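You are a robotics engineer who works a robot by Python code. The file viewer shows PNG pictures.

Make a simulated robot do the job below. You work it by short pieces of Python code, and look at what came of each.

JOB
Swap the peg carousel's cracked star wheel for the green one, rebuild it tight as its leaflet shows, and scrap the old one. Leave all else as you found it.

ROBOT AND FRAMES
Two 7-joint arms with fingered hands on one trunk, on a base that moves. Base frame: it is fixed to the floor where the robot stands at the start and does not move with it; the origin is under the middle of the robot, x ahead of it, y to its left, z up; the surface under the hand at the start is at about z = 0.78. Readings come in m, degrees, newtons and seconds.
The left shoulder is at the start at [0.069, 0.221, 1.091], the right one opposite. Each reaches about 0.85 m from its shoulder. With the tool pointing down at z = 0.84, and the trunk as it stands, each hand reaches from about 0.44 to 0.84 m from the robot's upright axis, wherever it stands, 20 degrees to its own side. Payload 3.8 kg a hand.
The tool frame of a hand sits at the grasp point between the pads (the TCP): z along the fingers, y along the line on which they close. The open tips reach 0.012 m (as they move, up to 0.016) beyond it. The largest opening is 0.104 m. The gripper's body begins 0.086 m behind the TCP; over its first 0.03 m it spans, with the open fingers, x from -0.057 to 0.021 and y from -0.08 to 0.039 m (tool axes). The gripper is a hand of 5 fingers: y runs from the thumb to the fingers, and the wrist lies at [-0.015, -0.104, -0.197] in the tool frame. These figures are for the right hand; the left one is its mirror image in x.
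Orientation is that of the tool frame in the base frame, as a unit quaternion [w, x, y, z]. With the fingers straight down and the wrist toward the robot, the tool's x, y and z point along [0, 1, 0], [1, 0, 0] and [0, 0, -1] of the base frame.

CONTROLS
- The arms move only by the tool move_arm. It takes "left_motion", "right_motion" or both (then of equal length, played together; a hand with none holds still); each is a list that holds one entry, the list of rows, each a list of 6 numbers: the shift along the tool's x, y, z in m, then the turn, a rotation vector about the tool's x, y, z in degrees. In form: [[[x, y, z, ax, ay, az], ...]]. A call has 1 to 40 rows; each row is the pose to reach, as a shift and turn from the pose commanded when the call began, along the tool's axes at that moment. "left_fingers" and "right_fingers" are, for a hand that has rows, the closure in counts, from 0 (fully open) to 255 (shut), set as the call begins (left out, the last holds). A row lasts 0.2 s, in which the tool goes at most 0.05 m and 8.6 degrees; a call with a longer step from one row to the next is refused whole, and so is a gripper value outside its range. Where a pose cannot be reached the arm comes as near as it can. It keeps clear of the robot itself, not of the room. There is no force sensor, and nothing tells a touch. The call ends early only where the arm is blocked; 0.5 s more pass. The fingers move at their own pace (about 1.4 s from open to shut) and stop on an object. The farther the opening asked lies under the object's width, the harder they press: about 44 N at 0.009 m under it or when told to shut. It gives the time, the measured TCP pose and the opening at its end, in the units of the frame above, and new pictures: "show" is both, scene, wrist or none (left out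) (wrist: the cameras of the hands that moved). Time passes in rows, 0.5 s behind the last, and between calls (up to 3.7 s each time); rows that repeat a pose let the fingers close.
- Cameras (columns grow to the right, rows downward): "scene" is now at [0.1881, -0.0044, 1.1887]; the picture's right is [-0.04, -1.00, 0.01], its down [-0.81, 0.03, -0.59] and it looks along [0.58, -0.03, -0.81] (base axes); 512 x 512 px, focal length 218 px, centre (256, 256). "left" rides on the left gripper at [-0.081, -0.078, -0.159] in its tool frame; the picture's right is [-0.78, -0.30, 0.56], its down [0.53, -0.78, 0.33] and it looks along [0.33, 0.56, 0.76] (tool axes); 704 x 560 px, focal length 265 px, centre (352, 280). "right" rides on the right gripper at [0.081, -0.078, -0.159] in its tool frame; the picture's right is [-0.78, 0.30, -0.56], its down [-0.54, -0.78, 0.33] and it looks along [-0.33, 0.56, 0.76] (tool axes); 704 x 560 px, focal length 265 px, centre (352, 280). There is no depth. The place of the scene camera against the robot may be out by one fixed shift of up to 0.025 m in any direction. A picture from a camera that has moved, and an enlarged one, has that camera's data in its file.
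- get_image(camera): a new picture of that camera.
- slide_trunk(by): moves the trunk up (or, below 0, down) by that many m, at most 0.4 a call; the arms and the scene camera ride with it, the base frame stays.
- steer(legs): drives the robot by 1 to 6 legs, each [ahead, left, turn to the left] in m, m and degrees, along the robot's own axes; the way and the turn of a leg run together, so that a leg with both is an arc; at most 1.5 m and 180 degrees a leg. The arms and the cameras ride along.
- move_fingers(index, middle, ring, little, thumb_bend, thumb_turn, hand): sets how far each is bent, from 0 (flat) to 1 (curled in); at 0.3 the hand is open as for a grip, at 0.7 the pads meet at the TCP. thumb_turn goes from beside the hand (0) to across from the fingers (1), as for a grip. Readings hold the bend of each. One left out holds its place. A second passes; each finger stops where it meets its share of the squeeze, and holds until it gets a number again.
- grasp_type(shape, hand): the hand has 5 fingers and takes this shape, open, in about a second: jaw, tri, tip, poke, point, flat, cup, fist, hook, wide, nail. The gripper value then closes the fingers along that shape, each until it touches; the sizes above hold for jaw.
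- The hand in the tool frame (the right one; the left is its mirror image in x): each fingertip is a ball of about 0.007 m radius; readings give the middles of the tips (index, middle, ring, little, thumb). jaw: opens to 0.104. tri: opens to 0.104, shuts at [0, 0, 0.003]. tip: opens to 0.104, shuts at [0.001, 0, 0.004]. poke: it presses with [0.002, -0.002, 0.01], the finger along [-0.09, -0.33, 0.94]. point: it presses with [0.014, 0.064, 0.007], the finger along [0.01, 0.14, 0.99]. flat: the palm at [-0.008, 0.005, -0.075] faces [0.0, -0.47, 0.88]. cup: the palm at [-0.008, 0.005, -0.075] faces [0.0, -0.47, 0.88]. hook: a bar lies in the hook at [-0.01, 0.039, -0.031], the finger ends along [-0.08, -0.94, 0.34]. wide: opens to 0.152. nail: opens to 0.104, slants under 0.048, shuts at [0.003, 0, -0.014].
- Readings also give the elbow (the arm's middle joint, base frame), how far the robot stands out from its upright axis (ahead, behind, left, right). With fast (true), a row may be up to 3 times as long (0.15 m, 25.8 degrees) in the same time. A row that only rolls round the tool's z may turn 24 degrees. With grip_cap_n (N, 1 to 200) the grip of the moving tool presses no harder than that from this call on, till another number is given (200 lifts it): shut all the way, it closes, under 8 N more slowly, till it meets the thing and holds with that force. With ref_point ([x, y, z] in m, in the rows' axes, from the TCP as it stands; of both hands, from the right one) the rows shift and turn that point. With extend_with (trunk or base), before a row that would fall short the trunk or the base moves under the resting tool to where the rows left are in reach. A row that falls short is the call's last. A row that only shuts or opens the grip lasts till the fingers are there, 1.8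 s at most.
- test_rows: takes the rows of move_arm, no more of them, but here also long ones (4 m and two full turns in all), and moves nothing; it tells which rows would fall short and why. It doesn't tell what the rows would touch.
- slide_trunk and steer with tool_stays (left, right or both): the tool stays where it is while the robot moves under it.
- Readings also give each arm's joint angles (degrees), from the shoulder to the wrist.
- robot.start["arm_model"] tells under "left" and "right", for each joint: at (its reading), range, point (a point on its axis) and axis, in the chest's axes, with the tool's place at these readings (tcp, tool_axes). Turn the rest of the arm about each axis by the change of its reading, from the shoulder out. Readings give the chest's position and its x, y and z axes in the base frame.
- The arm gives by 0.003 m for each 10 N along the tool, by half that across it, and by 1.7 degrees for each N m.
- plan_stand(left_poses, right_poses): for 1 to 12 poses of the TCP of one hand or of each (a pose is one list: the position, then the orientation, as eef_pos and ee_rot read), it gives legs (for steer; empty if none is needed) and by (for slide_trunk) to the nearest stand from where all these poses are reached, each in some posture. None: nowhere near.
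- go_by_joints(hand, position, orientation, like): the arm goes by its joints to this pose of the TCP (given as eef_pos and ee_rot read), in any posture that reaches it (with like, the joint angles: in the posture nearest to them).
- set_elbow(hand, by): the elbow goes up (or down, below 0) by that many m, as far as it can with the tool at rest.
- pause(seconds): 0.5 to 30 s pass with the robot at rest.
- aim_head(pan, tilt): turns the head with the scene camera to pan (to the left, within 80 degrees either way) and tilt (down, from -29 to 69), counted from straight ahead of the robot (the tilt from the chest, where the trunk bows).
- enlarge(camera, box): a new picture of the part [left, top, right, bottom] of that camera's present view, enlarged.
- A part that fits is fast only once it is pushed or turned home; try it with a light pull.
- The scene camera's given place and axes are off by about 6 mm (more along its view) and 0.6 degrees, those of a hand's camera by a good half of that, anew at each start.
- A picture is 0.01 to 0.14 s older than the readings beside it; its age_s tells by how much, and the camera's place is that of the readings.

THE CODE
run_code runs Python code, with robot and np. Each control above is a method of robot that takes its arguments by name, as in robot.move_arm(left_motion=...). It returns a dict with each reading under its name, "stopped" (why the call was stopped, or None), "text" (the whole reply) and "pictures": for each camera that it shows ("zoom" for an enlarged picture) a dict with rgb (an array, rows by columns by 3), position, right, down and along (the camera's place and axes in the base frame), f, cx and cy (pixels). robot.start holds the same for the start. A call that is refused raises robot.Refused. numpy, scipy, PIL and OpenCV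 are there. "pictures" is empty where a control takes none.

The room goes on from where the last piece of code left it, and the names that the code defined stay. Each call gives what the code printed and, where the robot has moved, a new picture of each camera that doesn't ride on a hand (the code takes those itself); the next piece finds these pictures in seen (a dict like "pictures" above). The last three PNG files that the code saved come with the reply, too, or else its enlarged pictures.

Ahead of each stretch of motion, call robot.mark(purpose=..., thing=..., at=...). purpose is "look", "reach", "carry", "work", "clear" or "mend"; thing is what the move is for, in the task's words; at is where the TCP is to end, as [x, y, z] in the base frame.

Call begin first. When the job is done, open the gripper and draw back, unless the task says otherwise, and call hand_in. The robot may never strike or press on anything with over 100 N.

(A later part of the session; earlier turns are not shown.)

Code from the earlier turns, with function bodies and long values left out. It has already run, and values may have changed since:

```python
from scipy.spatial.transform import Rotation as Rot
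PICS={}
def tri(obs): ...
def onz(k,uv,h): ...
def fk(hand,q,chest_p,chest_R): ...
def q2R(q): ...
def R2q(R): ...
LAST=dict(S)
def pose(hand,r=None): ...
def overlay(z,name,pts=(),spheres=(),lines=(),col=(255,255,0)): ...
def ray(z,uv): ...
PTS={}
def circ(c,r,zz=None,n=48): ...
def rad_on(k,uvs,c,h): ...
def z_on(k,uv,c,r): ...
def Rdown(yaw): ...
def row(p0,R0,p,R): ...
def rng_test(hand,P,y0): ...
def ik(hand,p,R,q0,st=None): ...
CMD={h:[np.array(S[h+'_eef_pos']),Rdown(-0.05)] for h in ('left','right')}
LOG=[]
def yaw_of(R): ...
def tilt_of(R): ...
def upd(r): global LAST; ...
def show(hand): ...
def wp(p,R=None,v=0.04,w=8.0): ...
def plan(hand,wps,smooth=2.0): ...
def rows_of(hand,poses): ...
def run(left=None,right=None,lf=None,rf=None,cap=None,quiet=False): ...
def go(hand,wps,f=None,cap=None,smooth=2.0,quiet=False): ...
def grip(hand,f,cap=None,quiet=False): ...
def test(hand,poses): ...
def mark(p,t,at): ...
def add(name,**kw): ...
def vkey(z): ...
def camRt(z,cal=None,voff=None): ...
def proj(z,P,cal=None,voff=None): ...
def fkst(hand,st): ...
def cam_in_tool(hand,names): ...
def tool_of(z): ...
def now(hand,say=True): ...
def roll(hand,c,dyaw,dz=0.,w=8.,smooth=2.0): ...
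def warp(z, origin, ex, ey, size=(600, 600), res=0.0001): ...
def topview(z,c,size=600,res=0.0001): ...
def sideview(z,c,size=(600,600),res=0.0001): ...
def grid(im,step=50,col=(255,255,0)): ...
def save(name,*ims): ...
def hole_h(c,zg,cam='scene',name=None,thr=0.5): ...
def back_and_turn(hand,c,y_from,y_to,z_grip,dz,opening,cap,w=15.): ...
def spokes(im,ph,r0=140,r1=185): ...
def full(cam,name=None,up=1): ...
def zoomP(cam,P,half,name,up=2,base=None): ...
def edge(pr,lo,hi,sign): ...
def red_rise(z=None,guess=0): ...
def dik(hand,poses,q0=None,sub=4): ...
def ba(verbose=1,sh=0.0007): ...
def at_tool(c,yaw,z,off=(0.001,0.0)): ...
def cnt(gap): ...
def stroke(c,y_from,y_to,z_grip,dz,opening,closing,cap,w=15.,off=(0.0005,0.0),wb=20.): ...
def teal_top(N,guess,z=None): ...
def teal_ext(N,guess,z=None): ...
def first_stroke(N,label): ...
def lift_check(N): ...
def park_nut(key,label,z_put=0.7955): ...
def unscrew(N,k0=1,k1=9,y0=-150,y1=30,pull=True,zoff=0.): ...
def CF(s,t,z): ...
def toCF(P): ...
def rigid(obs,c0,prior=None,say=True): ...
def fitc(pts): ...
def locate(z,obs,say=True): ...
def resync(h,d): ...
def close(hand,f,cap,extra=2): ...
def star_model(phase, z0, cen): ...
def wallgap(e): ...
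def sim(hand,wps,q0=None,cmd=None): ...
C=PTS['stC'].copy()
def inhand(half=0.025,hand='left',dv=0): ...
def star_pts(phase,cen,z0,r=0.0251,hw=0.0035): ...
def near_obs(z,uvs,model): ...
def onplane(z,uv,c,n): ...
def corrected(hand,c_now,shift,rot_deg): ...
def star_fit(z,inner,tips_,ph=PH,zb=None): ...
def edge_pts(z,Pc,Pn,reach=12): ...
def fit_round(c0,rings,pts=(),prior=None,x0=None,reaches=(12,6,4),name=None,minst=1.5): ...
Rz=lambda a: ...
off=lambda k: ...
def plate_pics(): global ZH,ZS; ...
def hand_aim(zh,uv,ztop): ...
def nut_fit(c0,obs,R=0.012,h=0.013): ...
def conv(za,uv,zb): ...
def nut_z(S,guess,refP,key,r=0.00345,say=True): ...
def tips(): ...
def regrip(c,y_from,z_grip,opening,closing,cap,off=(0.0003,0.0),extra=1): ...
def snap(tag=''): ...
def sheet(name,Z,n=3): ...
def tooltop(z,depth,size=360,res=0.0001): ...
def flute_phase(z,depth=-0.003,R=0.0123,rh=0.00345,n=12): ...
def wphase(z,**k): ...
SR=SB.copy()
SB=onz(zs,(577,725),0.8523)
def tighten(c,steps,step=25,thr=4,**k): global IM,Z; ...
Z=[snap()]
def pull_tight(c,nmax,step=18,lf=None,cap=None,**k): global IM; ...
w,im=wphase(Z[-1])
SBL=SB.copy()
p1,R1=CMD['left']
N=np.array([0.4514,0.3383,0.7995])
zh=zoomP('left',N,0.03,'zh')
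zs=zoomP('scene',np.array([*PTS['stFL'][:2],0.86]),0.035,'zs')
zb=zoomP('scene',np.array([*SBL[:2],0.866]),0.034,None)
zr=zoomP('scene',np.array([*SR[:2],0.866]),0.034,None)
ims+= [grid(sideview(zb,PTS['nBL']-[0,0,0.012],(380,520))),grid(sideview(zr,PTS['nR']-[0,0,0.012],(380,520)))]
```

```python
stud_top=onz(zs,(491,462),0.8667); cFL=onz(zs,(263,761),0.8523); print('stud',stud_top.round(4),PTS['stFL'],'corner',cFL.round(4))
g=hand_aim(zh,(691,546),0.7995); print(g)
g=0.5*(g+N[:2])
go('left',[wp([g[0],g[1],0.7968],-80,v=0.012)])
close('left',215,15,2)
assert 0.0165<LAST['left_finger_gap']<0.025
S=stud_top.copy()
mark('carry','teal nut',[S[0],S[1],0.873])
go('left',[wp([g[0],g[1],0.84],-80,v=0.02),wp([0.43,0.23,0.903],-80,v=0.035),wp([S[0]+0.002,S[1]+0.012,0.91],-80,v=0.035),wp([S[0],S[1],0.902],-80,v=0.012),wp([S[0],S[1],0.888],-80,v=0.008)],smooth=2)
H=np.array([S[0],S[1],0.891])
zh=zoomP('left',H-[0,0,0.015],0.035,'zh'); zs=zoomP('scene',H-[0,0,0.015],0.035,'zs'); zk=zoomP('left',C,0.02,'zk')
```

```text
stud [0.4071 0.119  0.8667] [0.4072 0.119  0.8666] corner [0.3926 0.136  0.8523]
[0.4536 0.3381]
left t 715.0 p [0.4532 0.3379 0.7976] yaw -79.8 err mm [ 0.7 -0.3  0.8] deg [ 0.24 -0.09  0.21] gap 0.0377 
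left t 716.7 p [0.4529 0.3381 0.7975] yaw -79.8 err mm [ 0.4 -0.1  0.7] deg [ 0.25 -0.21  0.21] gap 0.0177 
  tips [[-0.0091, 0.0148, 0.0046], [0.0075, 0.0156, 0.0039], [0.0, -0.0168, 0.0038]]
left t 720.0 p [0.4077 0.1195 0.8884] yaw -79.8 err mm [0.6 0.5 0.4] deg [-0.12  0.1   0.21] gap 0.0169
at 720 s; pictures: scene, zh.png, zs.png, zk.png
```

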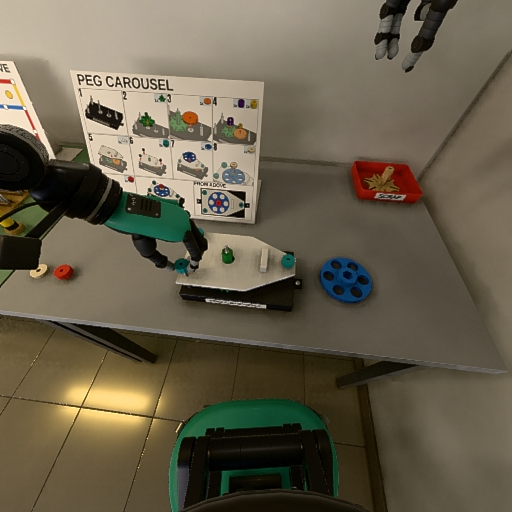

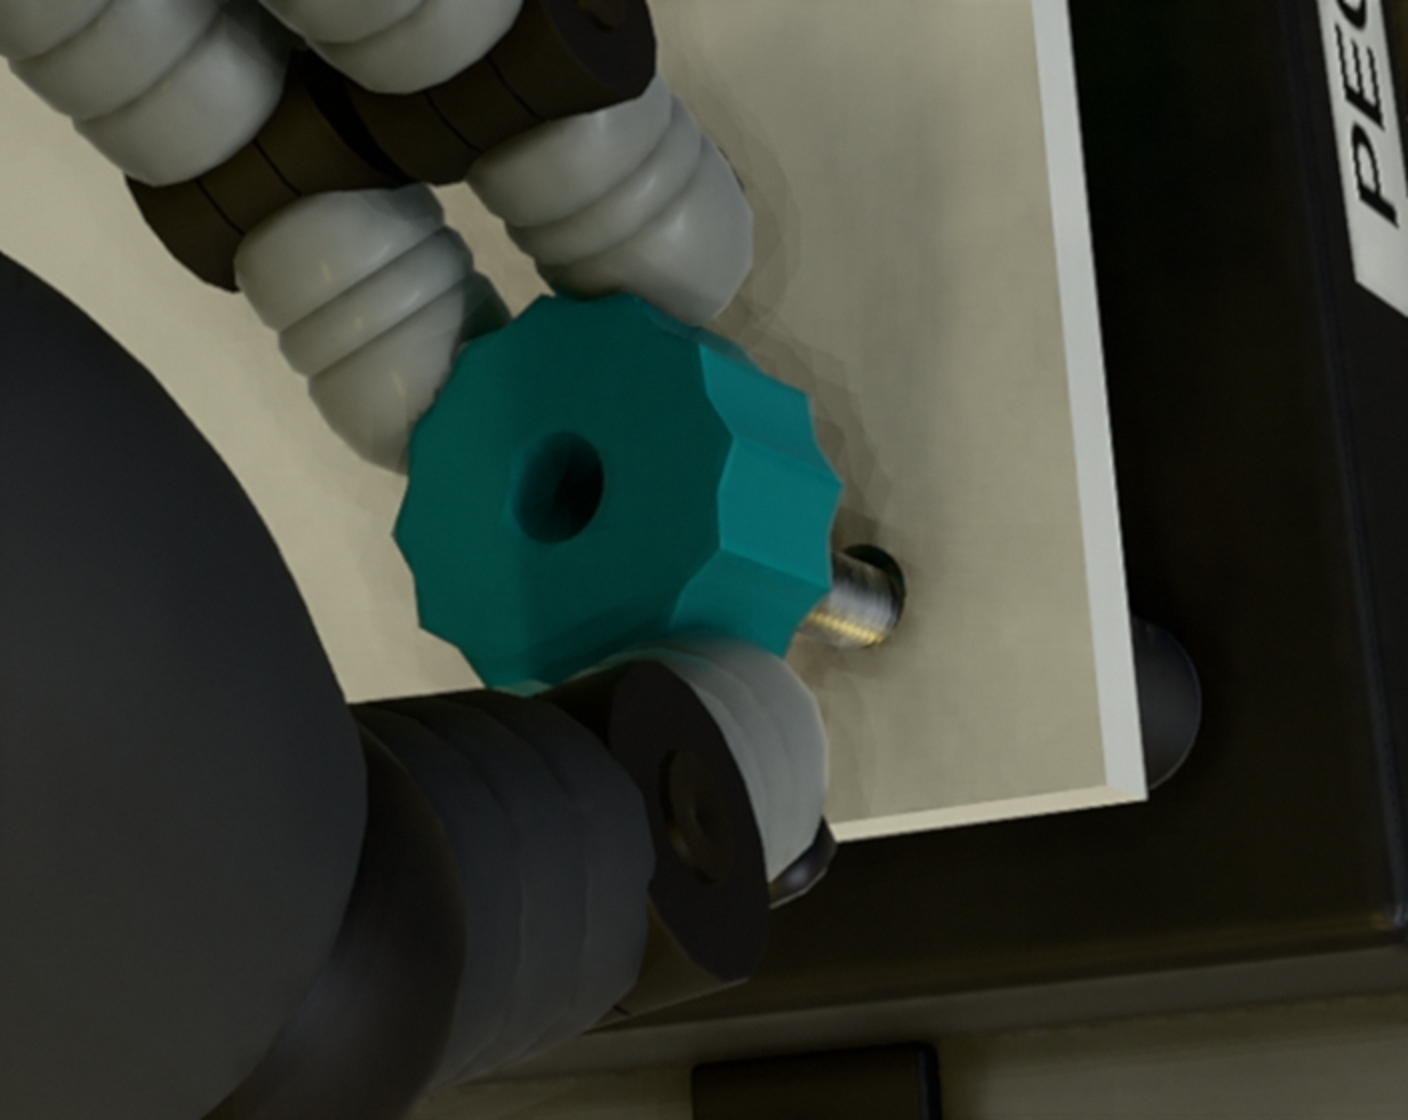

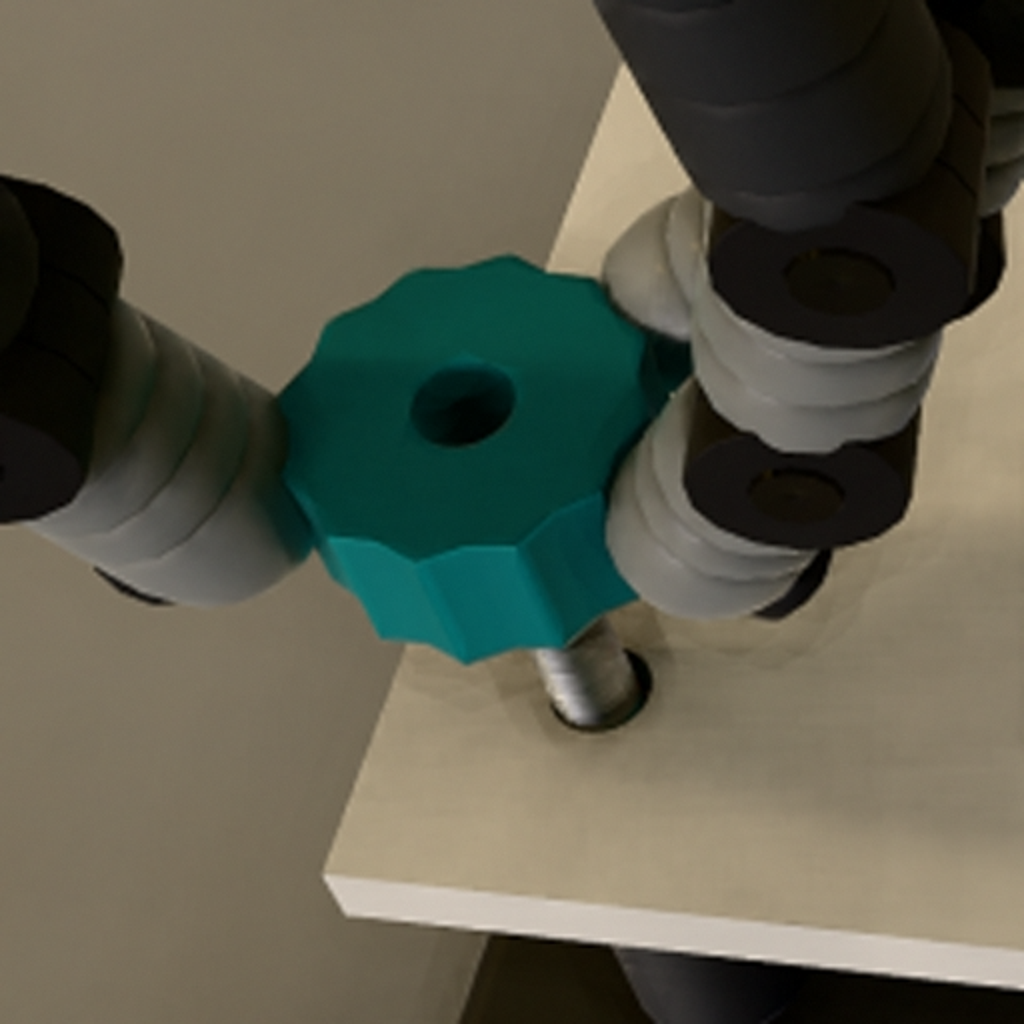

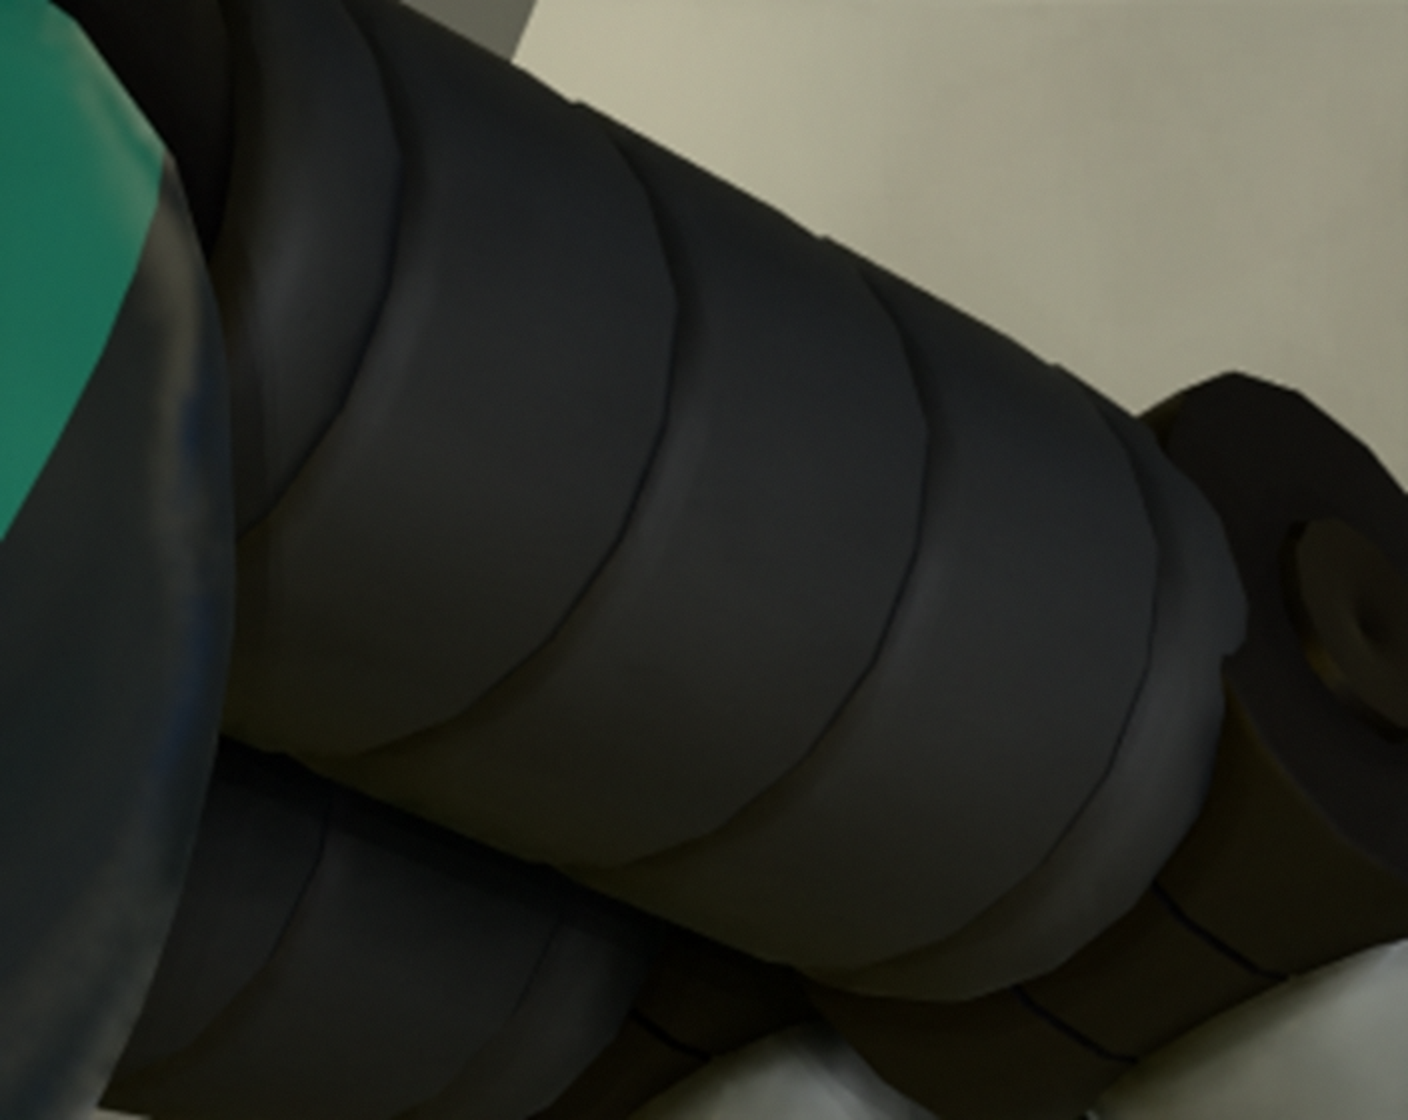

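```python
c2=onz(zs,(323,874),0.8523); SB=np.array([S[0],S[1],0.8523])+(c2-cFL); print('corner shift',((c2-cFL)*1000).round(2),'stud base',SB.round(4),onz(zs,(597,690),0.8523).round(4))
locate(zh,[(c2,(1106,784)),(SB,(857,603))])
print('stud base by hand',onz(zh,(857,603),0.8523).round(4))
obs=[(zh,'c',(559,488)),(zs,'c',(463,405))]+[(zh,'t',uv) for uv in [(628,294),(700,345),(733,440),(719,546),(669,630),(421,625),(392,534),(412,432),(465,344),(543,295),(487,685)]]+[(zh,'b',uv) for uv in [(807,394),(843,486),(831,590)]]\
 +[(zs,'t',uv) for uv in [(413,271),(512,254),(597,281),(605,492),(517,546),(413,560),(327,535),(279,398),(331,321)]]+[(zs,'b',uv) for uv in [(381,637),(467,664),(565,647)]]
x=nut_fit(H,obs,R=0.01235,h=0.0126)
top=H+x[:3]; bot=top+Rot.from_rotvec([x[3],x[4],0]).as_matrix()@[0,0,-0.019]; print('bottom',bot.round(4),'rel stud',((bot-SB)*1000).round(2))
```

```text
corner shift [-0.05 -0.02 -0.  ] stud base [0.4071 0.119  0.8523] [0.4069 0.1188 0.8523]
cam corr [-1.01  1.72 -1.04] rms 0.86 true-cmd [-0.47  0.91 -1.58] [-0.12  0.05  0.2 ]
stud base by hand [0.4071 0.1189 0.8523]
top [0.4071 0.1188 0.889 ] tilt [0.16 0.41] sd [0.45 0.43] phase 24.2 R,h [12.36 12.75] rms 0.9
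bottom [0.407  0.1189 0.87  ] rel stud [-0.11 -0.11 17.73]
at 720 s; pictures: none, as the robot has not moved
```

```python
p1,R1=CMD['left']
go('left',[wp(p1+[0.0001,0.0001,-0.011],R1,v=0.003)])
zt_,z=nut_z(SB,top[2]-0.011,cFL,'FL')
H2=np.array([SB[0],SB[1],top[2]-0.011]); overlay(z,'zs',lines=[circ(H2,0.00345),circ(H2,0.0123)])
assert zt_<top[2]-0.0095
mark('work','teal nut',[SB[0],SB[1],0.868])
run(left=roll('left',SB,53,-0.0032,w=15),quiet=True)
run(left=roll('left',SB,-178,-0.002,w=15))
Z=[snap('1')]
for k in range(1,4):
    zn=0.8745-0.0005*(k-1)
    p0,R0=CMD['left']
    P=roll('left',SB,178,zn-0.0031-p0[2],w=20); d=at_tool(SB,-27,zn-0.0031,(0.0003,0))-P[-1][0]
    P=[(p+d*(i+1)/len(P),R) for i,(p,R) in enumerate(P)]
    run(left=[(p0,R0)]+P,lf=172,quiet=True)
    run(left=[tuple(CMD['left'])]+roll('left',SB,-178,-0.0009,w=15),lf=214,cap=15,quiet=True)
    Z.append(snap(str(k+1)))
ims=[wphase(z)[1] for z in Z]; save('a',*ims)
zt_,z=nut_z(SB,0.873,cFL,'FL'); save('b',z['rgb'])
```

```text
left t 721.7 p [0.4066 0.1206 0.8773] yaw -79.8 err mm [-0.6  1.5  0.3] deg [-0.12  0.1   0.21] gap 0.0174 
  nut top 0.8783 ref shift [0. 0.] 1.0 dy -0.11
left t 726.7 p [0.4084 0.1196 0.872 ] yaw 155.1 err mm [1.3 0.8 0.2] deg [ 0.12 -0.19  0.09] gap 0.0175 
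1 155.0 lag 0.09 0.0175 [[-0.0091, 0.0148, 0.0046], [0.0093, 0.0154, 0.0028], [0.0001, -0.0166, 0.0033]]
2 155.0 lag -0.16 0.0195 [[-0.0079, 0.0154, 0.0041], [0.0095, 0.0149, 0.0022], [-0.0014, -0.0163, 0.0023]]
3 155.0 lag -0.32 0.0193 [[-0.0091, 0.015, 0.003], [0.0078, 0.0153, 0.003], [0.0001, -0.0168, 0.0033]]
4 155.0 lag -0.32 0.0178 [[-0.009, 0.0138, 0.0046], [0.0093, 0.0146, 0.0027], [0.0008, -0.0172, 0.0029]]
   in-hand 13.0 [-0.2  0.6] world 22.1
   in-hand 9.5 [0.6 1.6] world 25.2
   in-hand 10.0 [0.2 1.1] world 24.6
   in-hand 9.5 [0.8 1.1] world 25.2
  nut top 0.87279 ref shift [0.1 2. ] 0.74 dy -0.02
at 751 s; pictures: scene, zs.png, a.png, b.png
```

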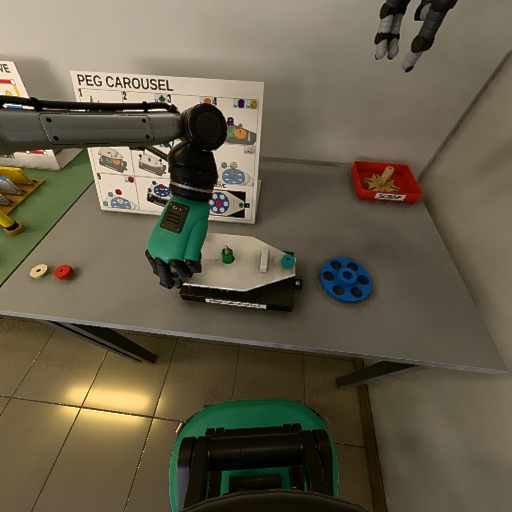

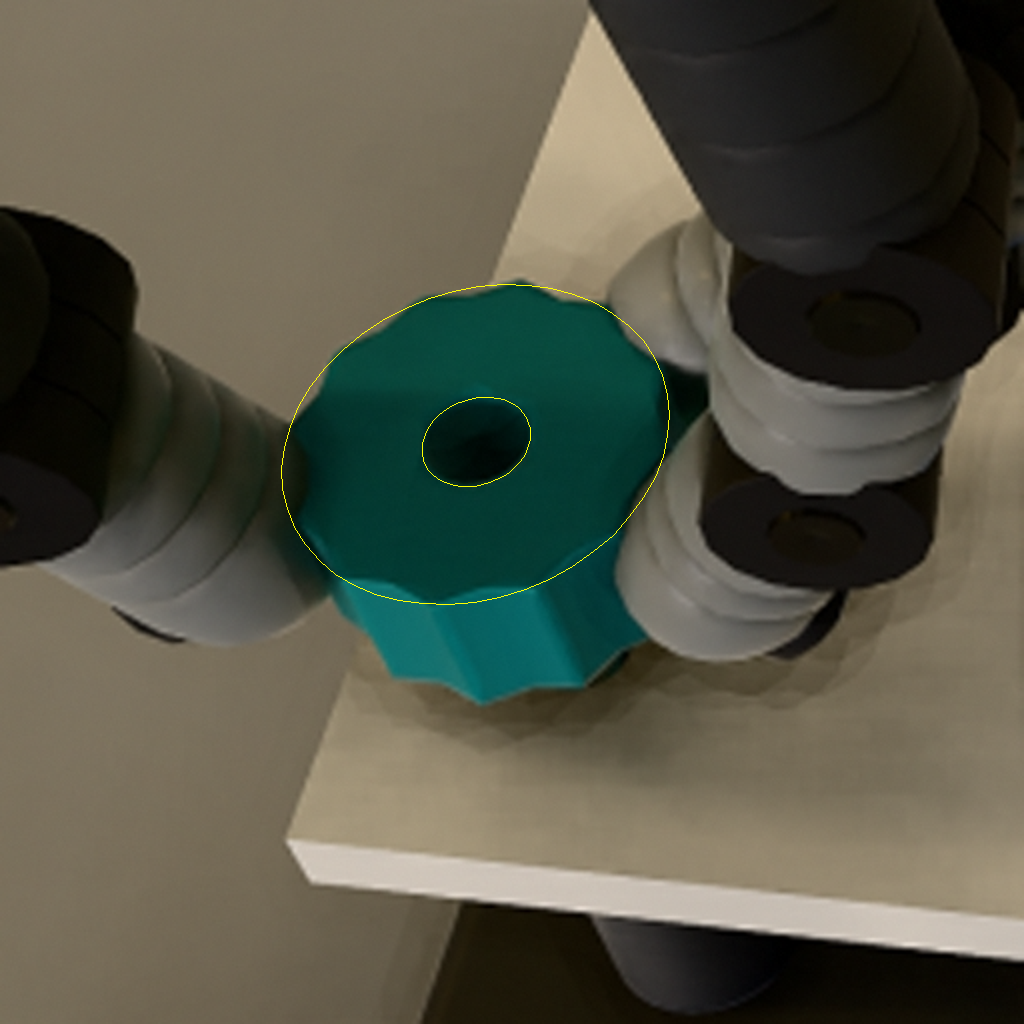

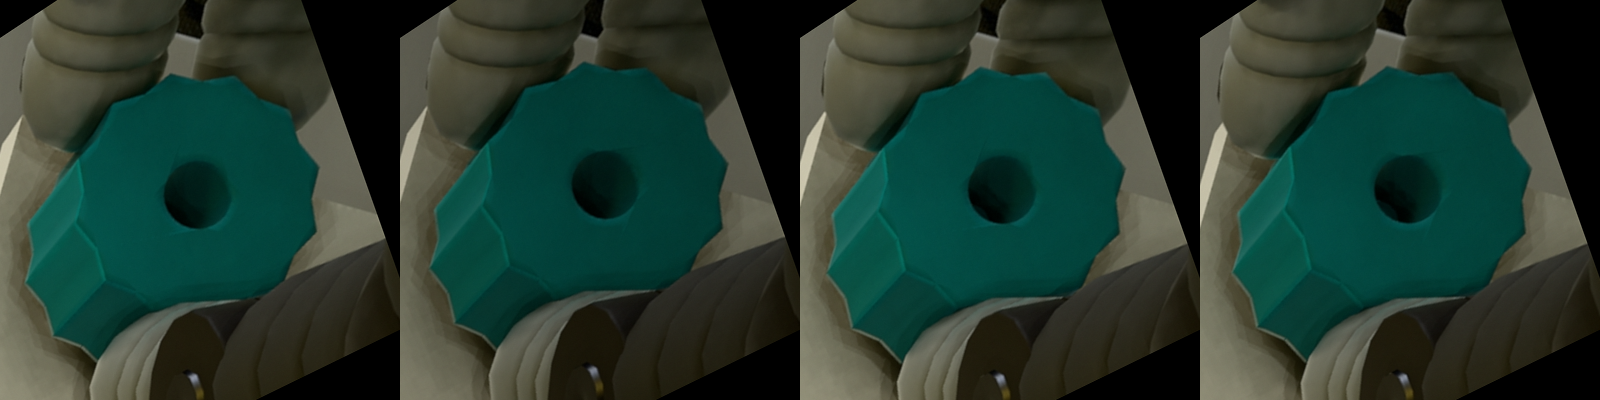

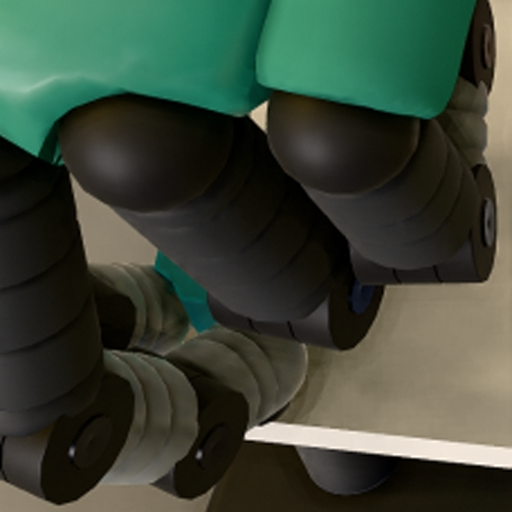

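```python
def stroke_fl(zn):
    p0,R0=CMD['left']
    P=roll('left',SB,178,zn-0.0031-p0[2],w=20); d=at_tool(SB,-27,zn-0.0031,(0.0003,0))-P[-1][0]
    P=[(p+d*(i+1)/len(P),R) for i,(p,R) in enumerate(P)]
    run(left=[(p0,R0)]+P,lf=172,quiet=True)
    run(left=[tuple(CMD['left'])]+roll('left',SB,-178,-0.0009,w=15),lf=214,cap=15,quiet=True)
Z=Z[-1:]
for k in range(4,8):
    stroke_fl(0.8745-0.0005*(k-1)); Z.append(snap(str(k+1)))
ims=[np.clip(wphase(z)[1].astype('f4')*2.2,0,255).astype('u1')[80:320,80:320] for z in Z]; save('a',*ims)
```

```text
5 155.0 lag -0.16 0.0185 [[-0.0087, 0.0159, 0.0039], [0.01, 0.0133, 0.0032], [-0.001, -0.0171, 0.0032]]
6 155.0 lag -0.16 0.0192 [[-0.0086, 0.0145, 0.0036], [0.0086, 0.0147, 0.0021], [-0.0003, -0.0169, 0.0037]]
7 155.0 lag 0.09 0.0188 [[-0.0084, 0.0146, 0.0032], [0.0086, 0.0148, 0.003], [-0.0001, -0.0185, 0.0027]]
8 155.0 lag 0.09 0.0189 [[-0.0097, 0.0137, 0.0041], [0.0093, 0.0153, 0.0026], [-0.0001, -0.017, 0.0022]]
   in-hand 9.5 [0.8 1.1] world 25.2
   in-hand 6.5 [-0.2  1.2] world 28.3
   in-hand 7.0 [0.2 2. ] world 27.8
   in-hand 6.5 [0.8 0.8] world 28.4
   in-hand 7.5 [0.8 1.6] world 27.5
at 783 s; pictures: scene, a.png
```

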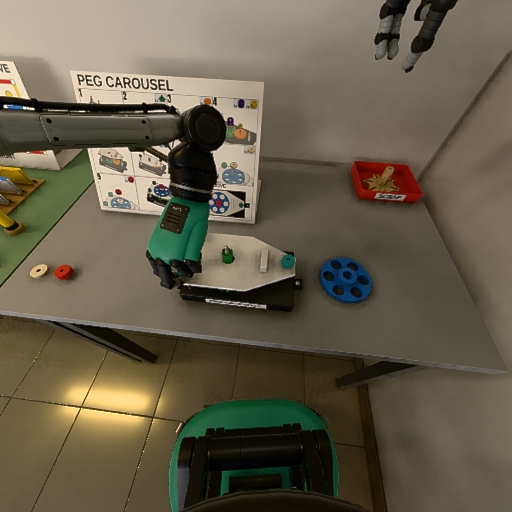

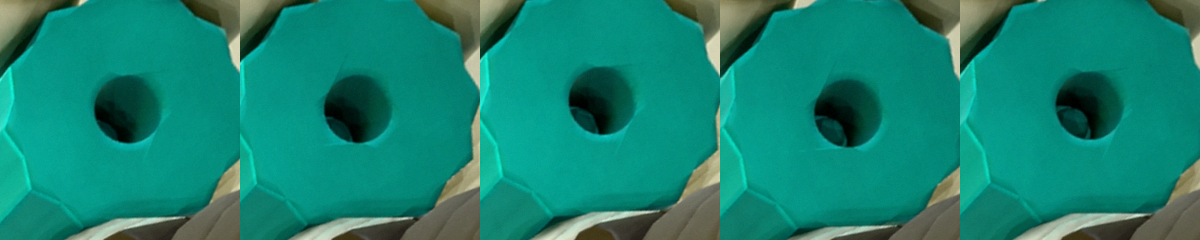

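```python
regrip(SB,-27,0.8680,172,222,30)
Z=[snap()]; IM=[wphase(Z[-1])[1]]
run(left=roll('left',SB,-50,-0.0002,w=12),quiet=True); Z.append(snap()); IM.append(wphase(Z[-1])[1])
save('a',*[np.clip(i.astype('f4')*1.6,0,255).astype('u1') for i in IM])
```

```text
-27.0 lag 0.19 0.0213 [[-0.0098, 0.0161, 0.003], [0.0098, 0.0151, 0.0033], [-0.0004, -0.0153, 0.0023]]
   in-hand 6.0 [0.2 2.6] world 27.1
 -77.0 lag 0.1 0.0178 [[-0.0098, 0.0161, 0.003], [0.0098, 0.0151, 0.0033], [-0.0012, -0.0152, 0.0013]]
   in-hand 8.5 [-0.4  2.6] world 4.5
at 790 s; pictures: scene, a.png
```

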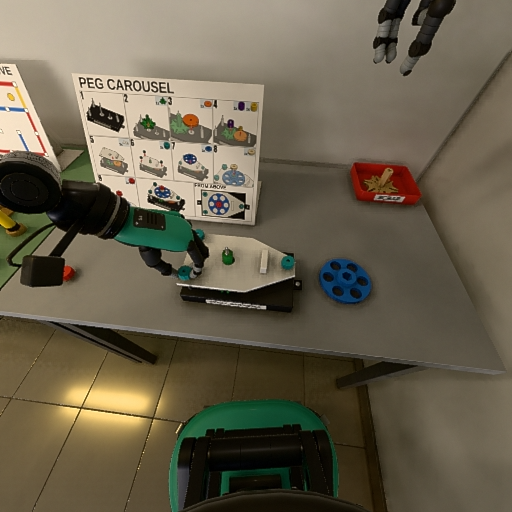

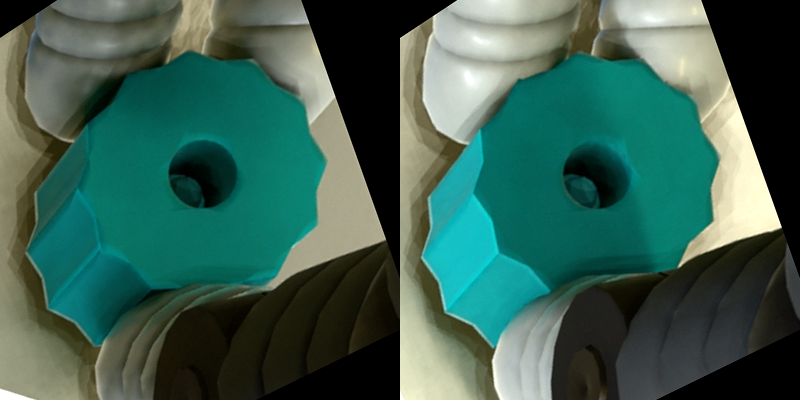

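```python
def pull2(c,nmax,step,lf,cap,lim,**k):
    """turn on until the nut has lagged the hand by lim degrees in all"""
    global IM
    w0,im=wphase(Z[-1],**k); IM=[im]; per=360/k.get('n',12); tot=0
    for i in range(nmax):
        run(left=roll('left',c,-step,-0.00003,w=7),lf=lf,cap=cap,quiet=True); Z.append(snap())
        w1,im=wphase(Z[-1],**k); IM.append(im)
        adv=((w0-w1)+3)%per-3; w0=w1; tot+=step-adv
        print('   advance',round(adv,1),'lagged',round(tot,1))
        if tot>=lim or LAST['left_fingertips'][4][0]<-0.0025: break
    save('a',*[np.clip(i.astype('f4')*1.5,0,255).astype('u1') for i in IM[-4:]])
pull2(SB,4,20,230,40,7)
```

```text
in-hand 8.5 [-0.4  2.6] world 4.5
 -97.0 lag 0.12 0.0161 [[-0.0075, 0.0173, 0.0049], [0.0114, 0.0145, 0.0036], [-0.0017, -0.0145, 0.0022]]
   in-hand 1.5 [-0.2  2.9] world 21.5
   advance 13.0 lagged 7.0
at 791 s; pictures: scene, a.png
```

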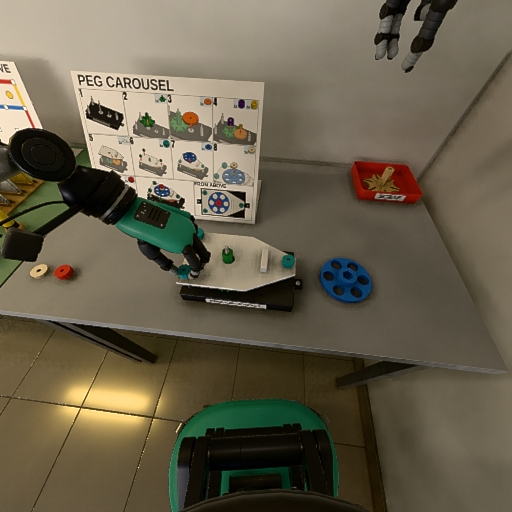

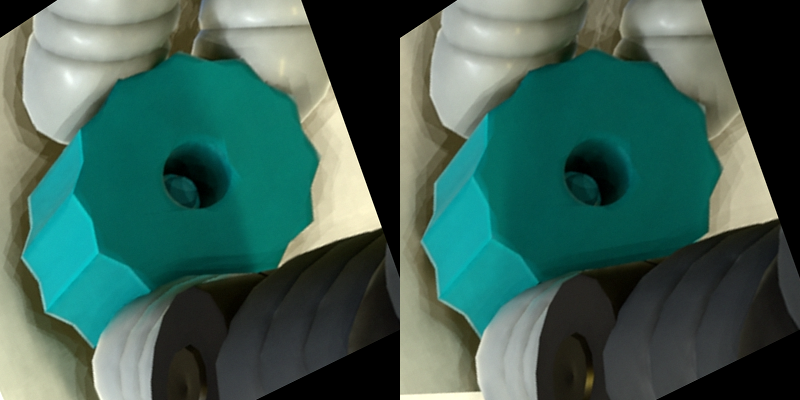

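```python
pull2(SB,2,15,232,42,7)
```

```text
in-hand 1.5 [-0.2  2.9] world 21.5
 -112.0 lag 0.32 0.0157 [[-0.0108, 0.0142, 0.0033], [0.0115, 0.0143, 0.0027], [0.0002, -0.0141, 0.0027]]
   in-hand 5.0 [0.6 3. ] world 3.3
   advance 18.2 lagged -3.2
 -127.0 lag 0.64 0.0149 [[-0.0098, 0.0151, 0.0033], [0.0104, 0.0133, 0.003], [-0.0033, -0.0148, 0.0018]]
   in-hand 27.0 [-0.8  2.8] world 26.5
   advance 6.8 lagged 5.0
at 794 s; pictures: scene, a.png
```

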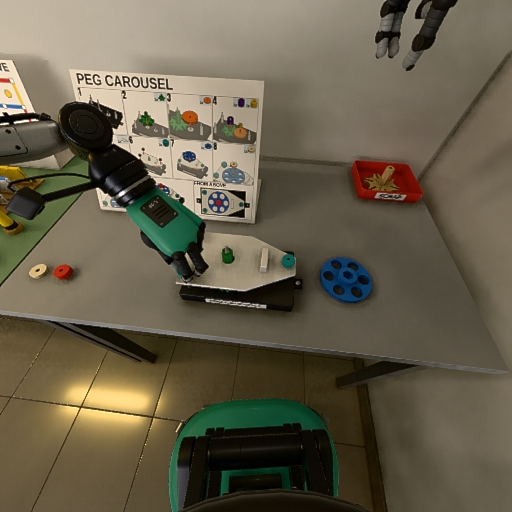

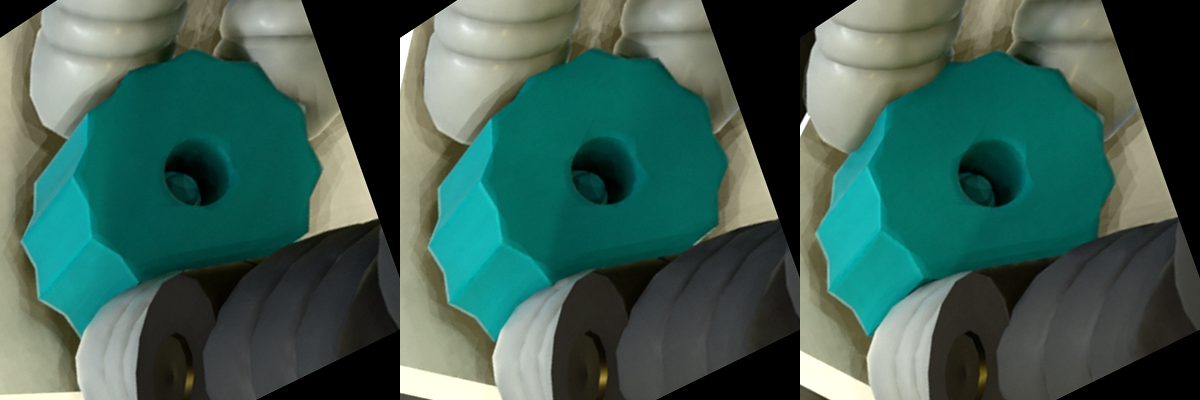

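```python
pull2(SB,1,10,232,42,7)
```

```text
in-hand 27.0 [-0.8  2.8] world 26.5
 -137.0 lag 0.59 0.0147 [[-0.0119, 0.0149, 0.0024], [0.0088, 0.0137, 0.0032], [0.0016, -0.0139, 0.002]]
   in-hand 25.0 [-1.8  3. ] world 18.6
   advance 7.9 lagged 2.1
at 795 s; pictures: scene, a.png
```

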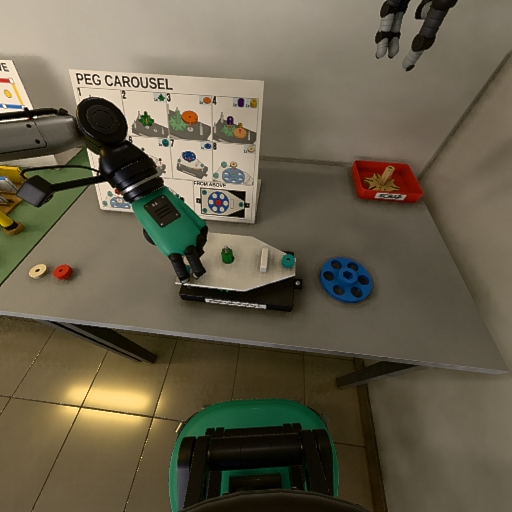

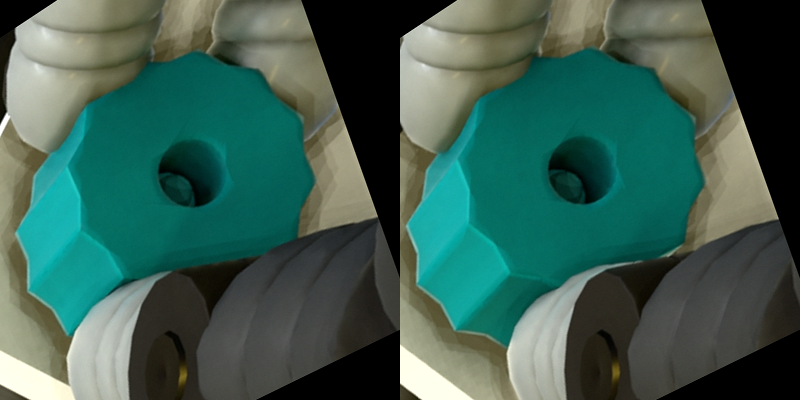

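```python
SFL=SB.copy()
zb=zoomP('scene',np.array([0.4245,-0.2105,0.795]),0.065,'zb'); zb2=zoomP('scene',np.array([0.4245,-0.2105,0.80]),0.03,'zb2')
zx=zoomP('scene',np.array([C[0],C[1],0.872]),0.03,'zx')
for i,(h,c_,st) in enumerate(LOG[:40]):
    if h=='left' and i>30: print(i,c_[0].round(4),round(yaw_of(c_[1]),1),st[h+'_finger_gap'],np.array(st[h+'_fingertips'])[[0,1,4]].round(4).tolist())
```

```text
31 [0.4402 0.0426 0.9102] -100.0 0.0199 [[-0.0091, 0.0138, 0.0038], [0.0095, 0.0184, 0.0043], [0.0, -0.0188, 0.0018]]
32 [0.468  0.458  0.7915] -20.0 0.0203 [[-0.0091, 0.0138, 0.0038], [0.0095, 0.0184, 0.0043], [-0.0007, -0.0175, 0.0018]]
33 [0.468  0.458  0.7915] -20.0 0.0564 [[-0.0079, 0.0347, 0.0048], [0.0089, 0.0362, 0.0046], [-0.0002, -0.0359, 0.0034]]
34 [0.4408 0.0423 0.8735] -100.0 0.0564 [[-0.0079, 0.0347, 0.0048], [0.0087, 0.0355, 0.0038], [-0.0002, -0.0359, 0.0034]]
35 [0.4408 0.0423 0.8735] -100.0 0.0291 [[-0.0088, 0.0178, 0.0028], [0.0086, 0.0204, 0.0027], [0.0002, -0.0223, 0.0022]]
36 [0.4408 0.0423 0.9255] -100.0 0.025 [[-0.0087, 0.0182, 0.0038], [0.0094, 0.0186, 0.0041], [-0.0005, -0.0211, 0.0026]]
37 [ 0.425  -0.21    0.8005] -100.0 0.0268 [[-0.0094, 0.0173, 0.0034], [0.0089, 0.0183, 0.0027], [-0.0002, -0.0211, 0.0026]]
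38 [ 0.425  -0.21    0.8005] -100.0 0.0561 [[-0.007, 0.0346, 0.0039], [0.0089, 0.0337, 0.0041], [-0.0002, -0.0355, 0.0034]]
39 [ 0.425 -0.21   0.83 ] -100.0 0.0563 [[-0.007, 0.0346, 0.0039], [0.009, 0.0352, 0.0038], [-0.0002, -0.0355, 0.0034]]
at 795 s; pictures: zb.png, zb2.png, zx.png
```

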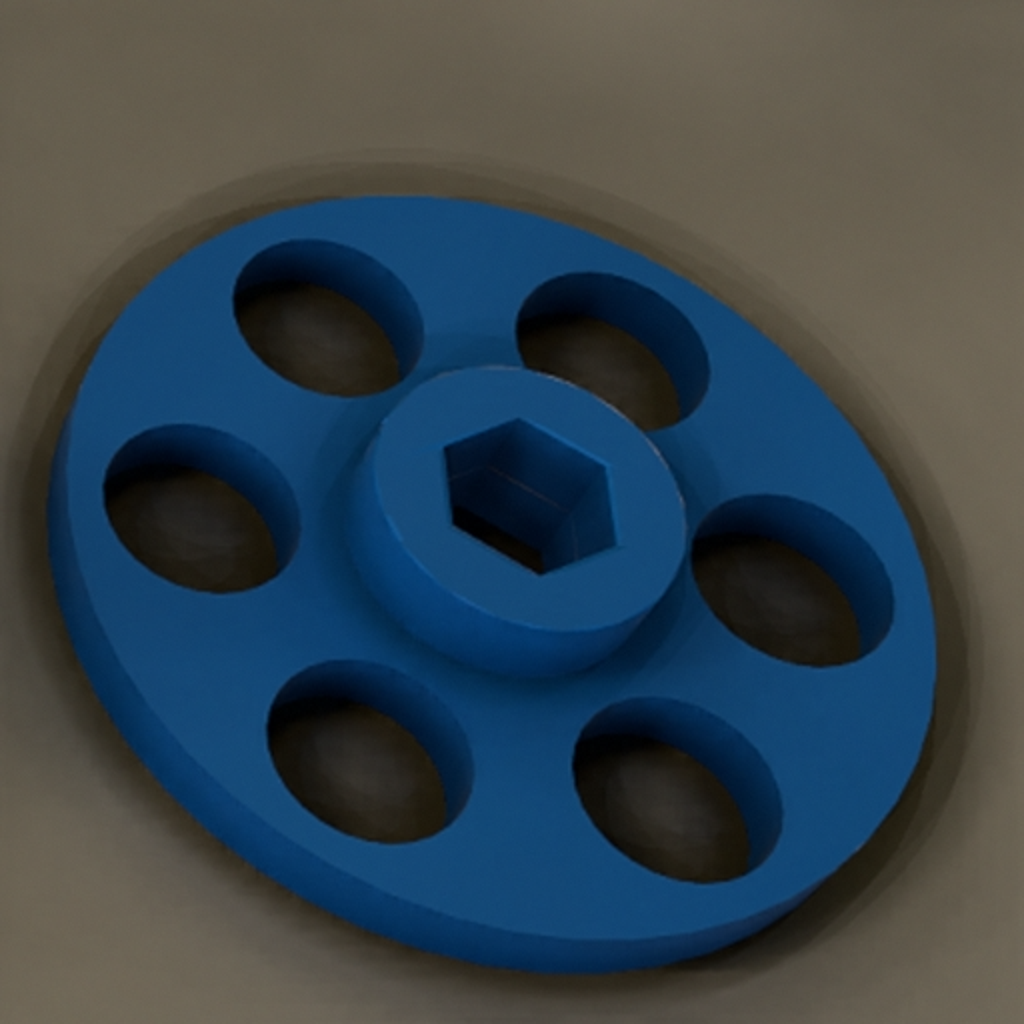

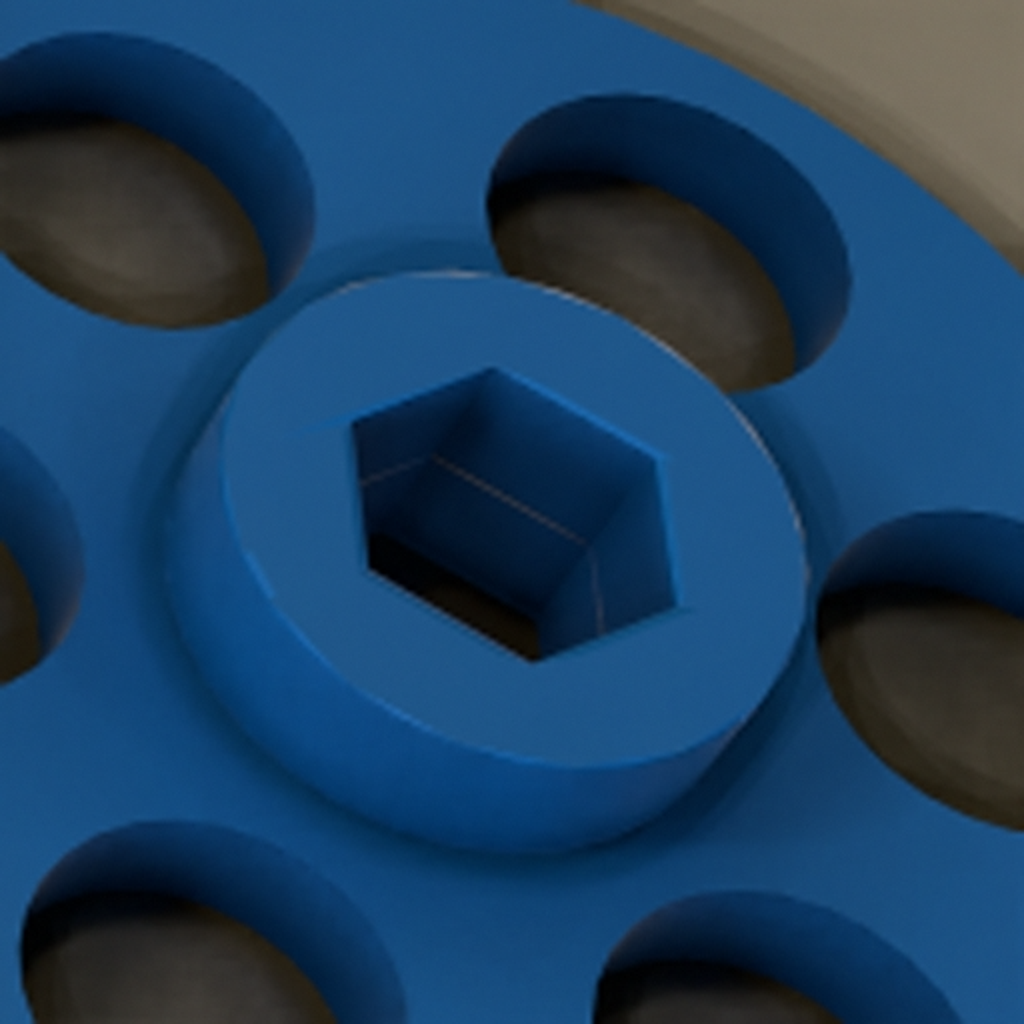

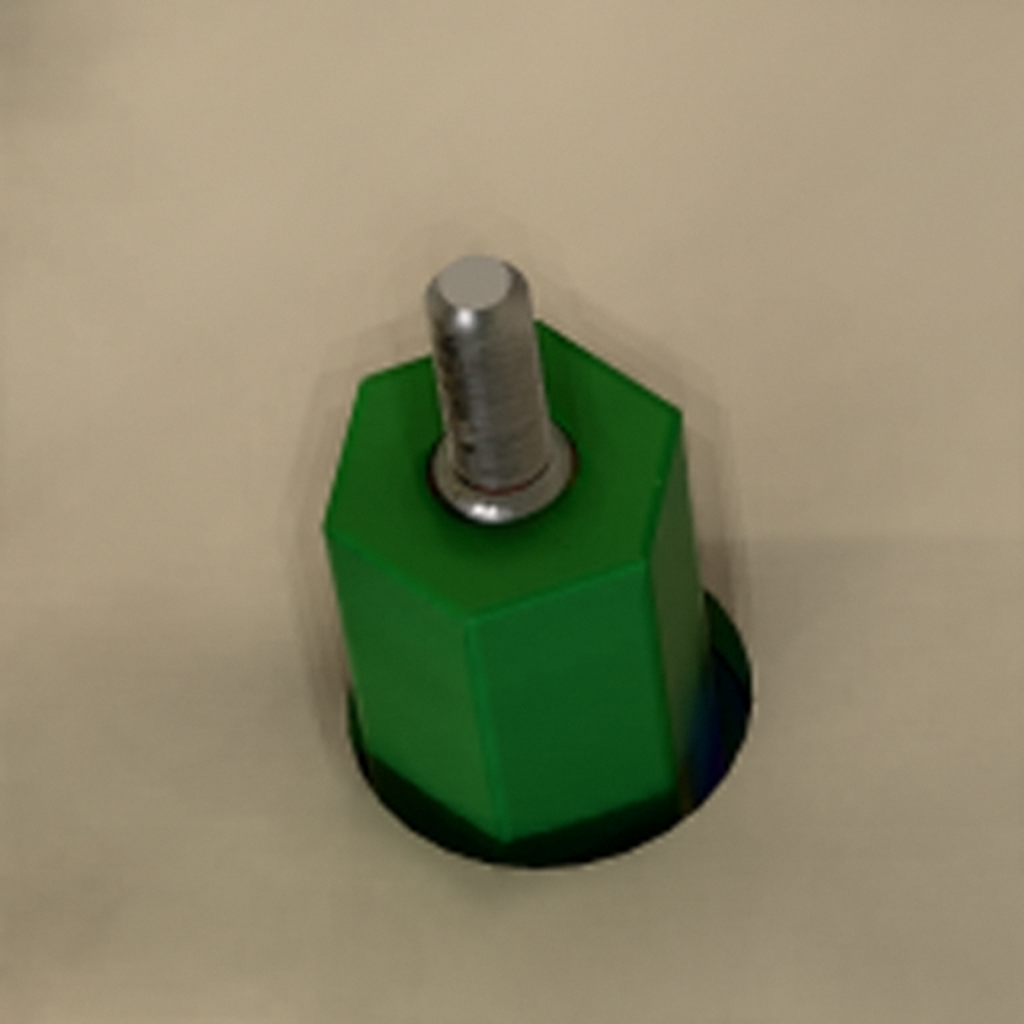

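```python
def hexfit(z,uvs,zz):
    P=np.array([onz(z,uv,zz) for uv in uvs]); c=P.mean(0); d=P-c
    ph=np.degrees(np.angle(np.mean(np.exp(6j*np.arctan2(d[:,1],d[:,0])))))/6
    print('centre',c.round(4),'R',np.linalg.norm(d,axis=1).round(4),'phase',round(ph,2)); return c,ph
BC,bph=hexfit(zb2,[(493,366),(661,459),(679,607),(534,662),(368,570),(350,422)],0.801)
HXc,hph=hexfit(zx,[(539,320),(681,410),(646,564),(472,621),(324,526),(362,380)],0.875)
sc=onz(zx,(474,282),C[2]); print('stud',sc.round(4),'hex-stud',((HXc-sc)*1000).round(2))
x=fit_round(np.array([BC[0],BC[1],0.801]),[(zb,0.054,-0.011,-110,70),(zb,0.054,-0.020,90,230),(zb2,0.0185,0,0,355)],prior=(np.zeros(6),np.array([.002,.002,.001,.002,.002,.001])),name='fo')
for r,zz,uvs in (('hub',0.801,[(222,450),(300,310),(450,270),(640,320),(770,450),(807,580),(740,725),(590,768),(400,720),(270,590)]),): print(r,fitc(np.array([onz(zb2,uv,zz) for uv in uvs])))
for zz in (0.789,0.790,0.791,0.792): print(zz,fitc(np.array([onz(zb,uv,zz) for uv in [(400,195),(200,243),(75,410),(100,610),(330,868),(600,940),(850,860),(937,660),(850,420),(640,250)]])))
```

```text
centre [ 0.4242 -0.21    0.801 ] R [0.0117 0.0119 0.0117 0.0115 0.0118 0.0118] phase -10.26
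centre [0.4409 0.0429 0.875 ] R [0.011  0.0109 0.011  0.0109 0.0109 0.0109] phase -9.22
stud [0.4402 0.0429 0.8935] hex-stud [  0.66   0.01 -18.48]
shift mm [-2.49  2.4   3.18] rot deg [-0.04 -0.02  0.  ] sd [0.31 0.29 0.56] [0.11 0.1  0.06] rms 0.47 n 98
hub (array([ 0.4242, -0.2101,  0.0193]), np.float64(0.0003714660237557725))
0.789 (array([ 0.4242, -0.2102,  0.0546]), np.float64(0.0006118728525828787))
0.79 (array([ 0.4237, -0.2096,  0.0545]), np.float64(0.0006103906561144706))
0.791 (array([ 0.4231, -0.2091,  0.0544]), np.float64(0.0006089084595263666))
0.792 (array([ 0.4226, -0.2086,  0.0542]), np.float64(0.0006074262629793825))
at 795 s; pictures: fo0.png, fo1.png
```

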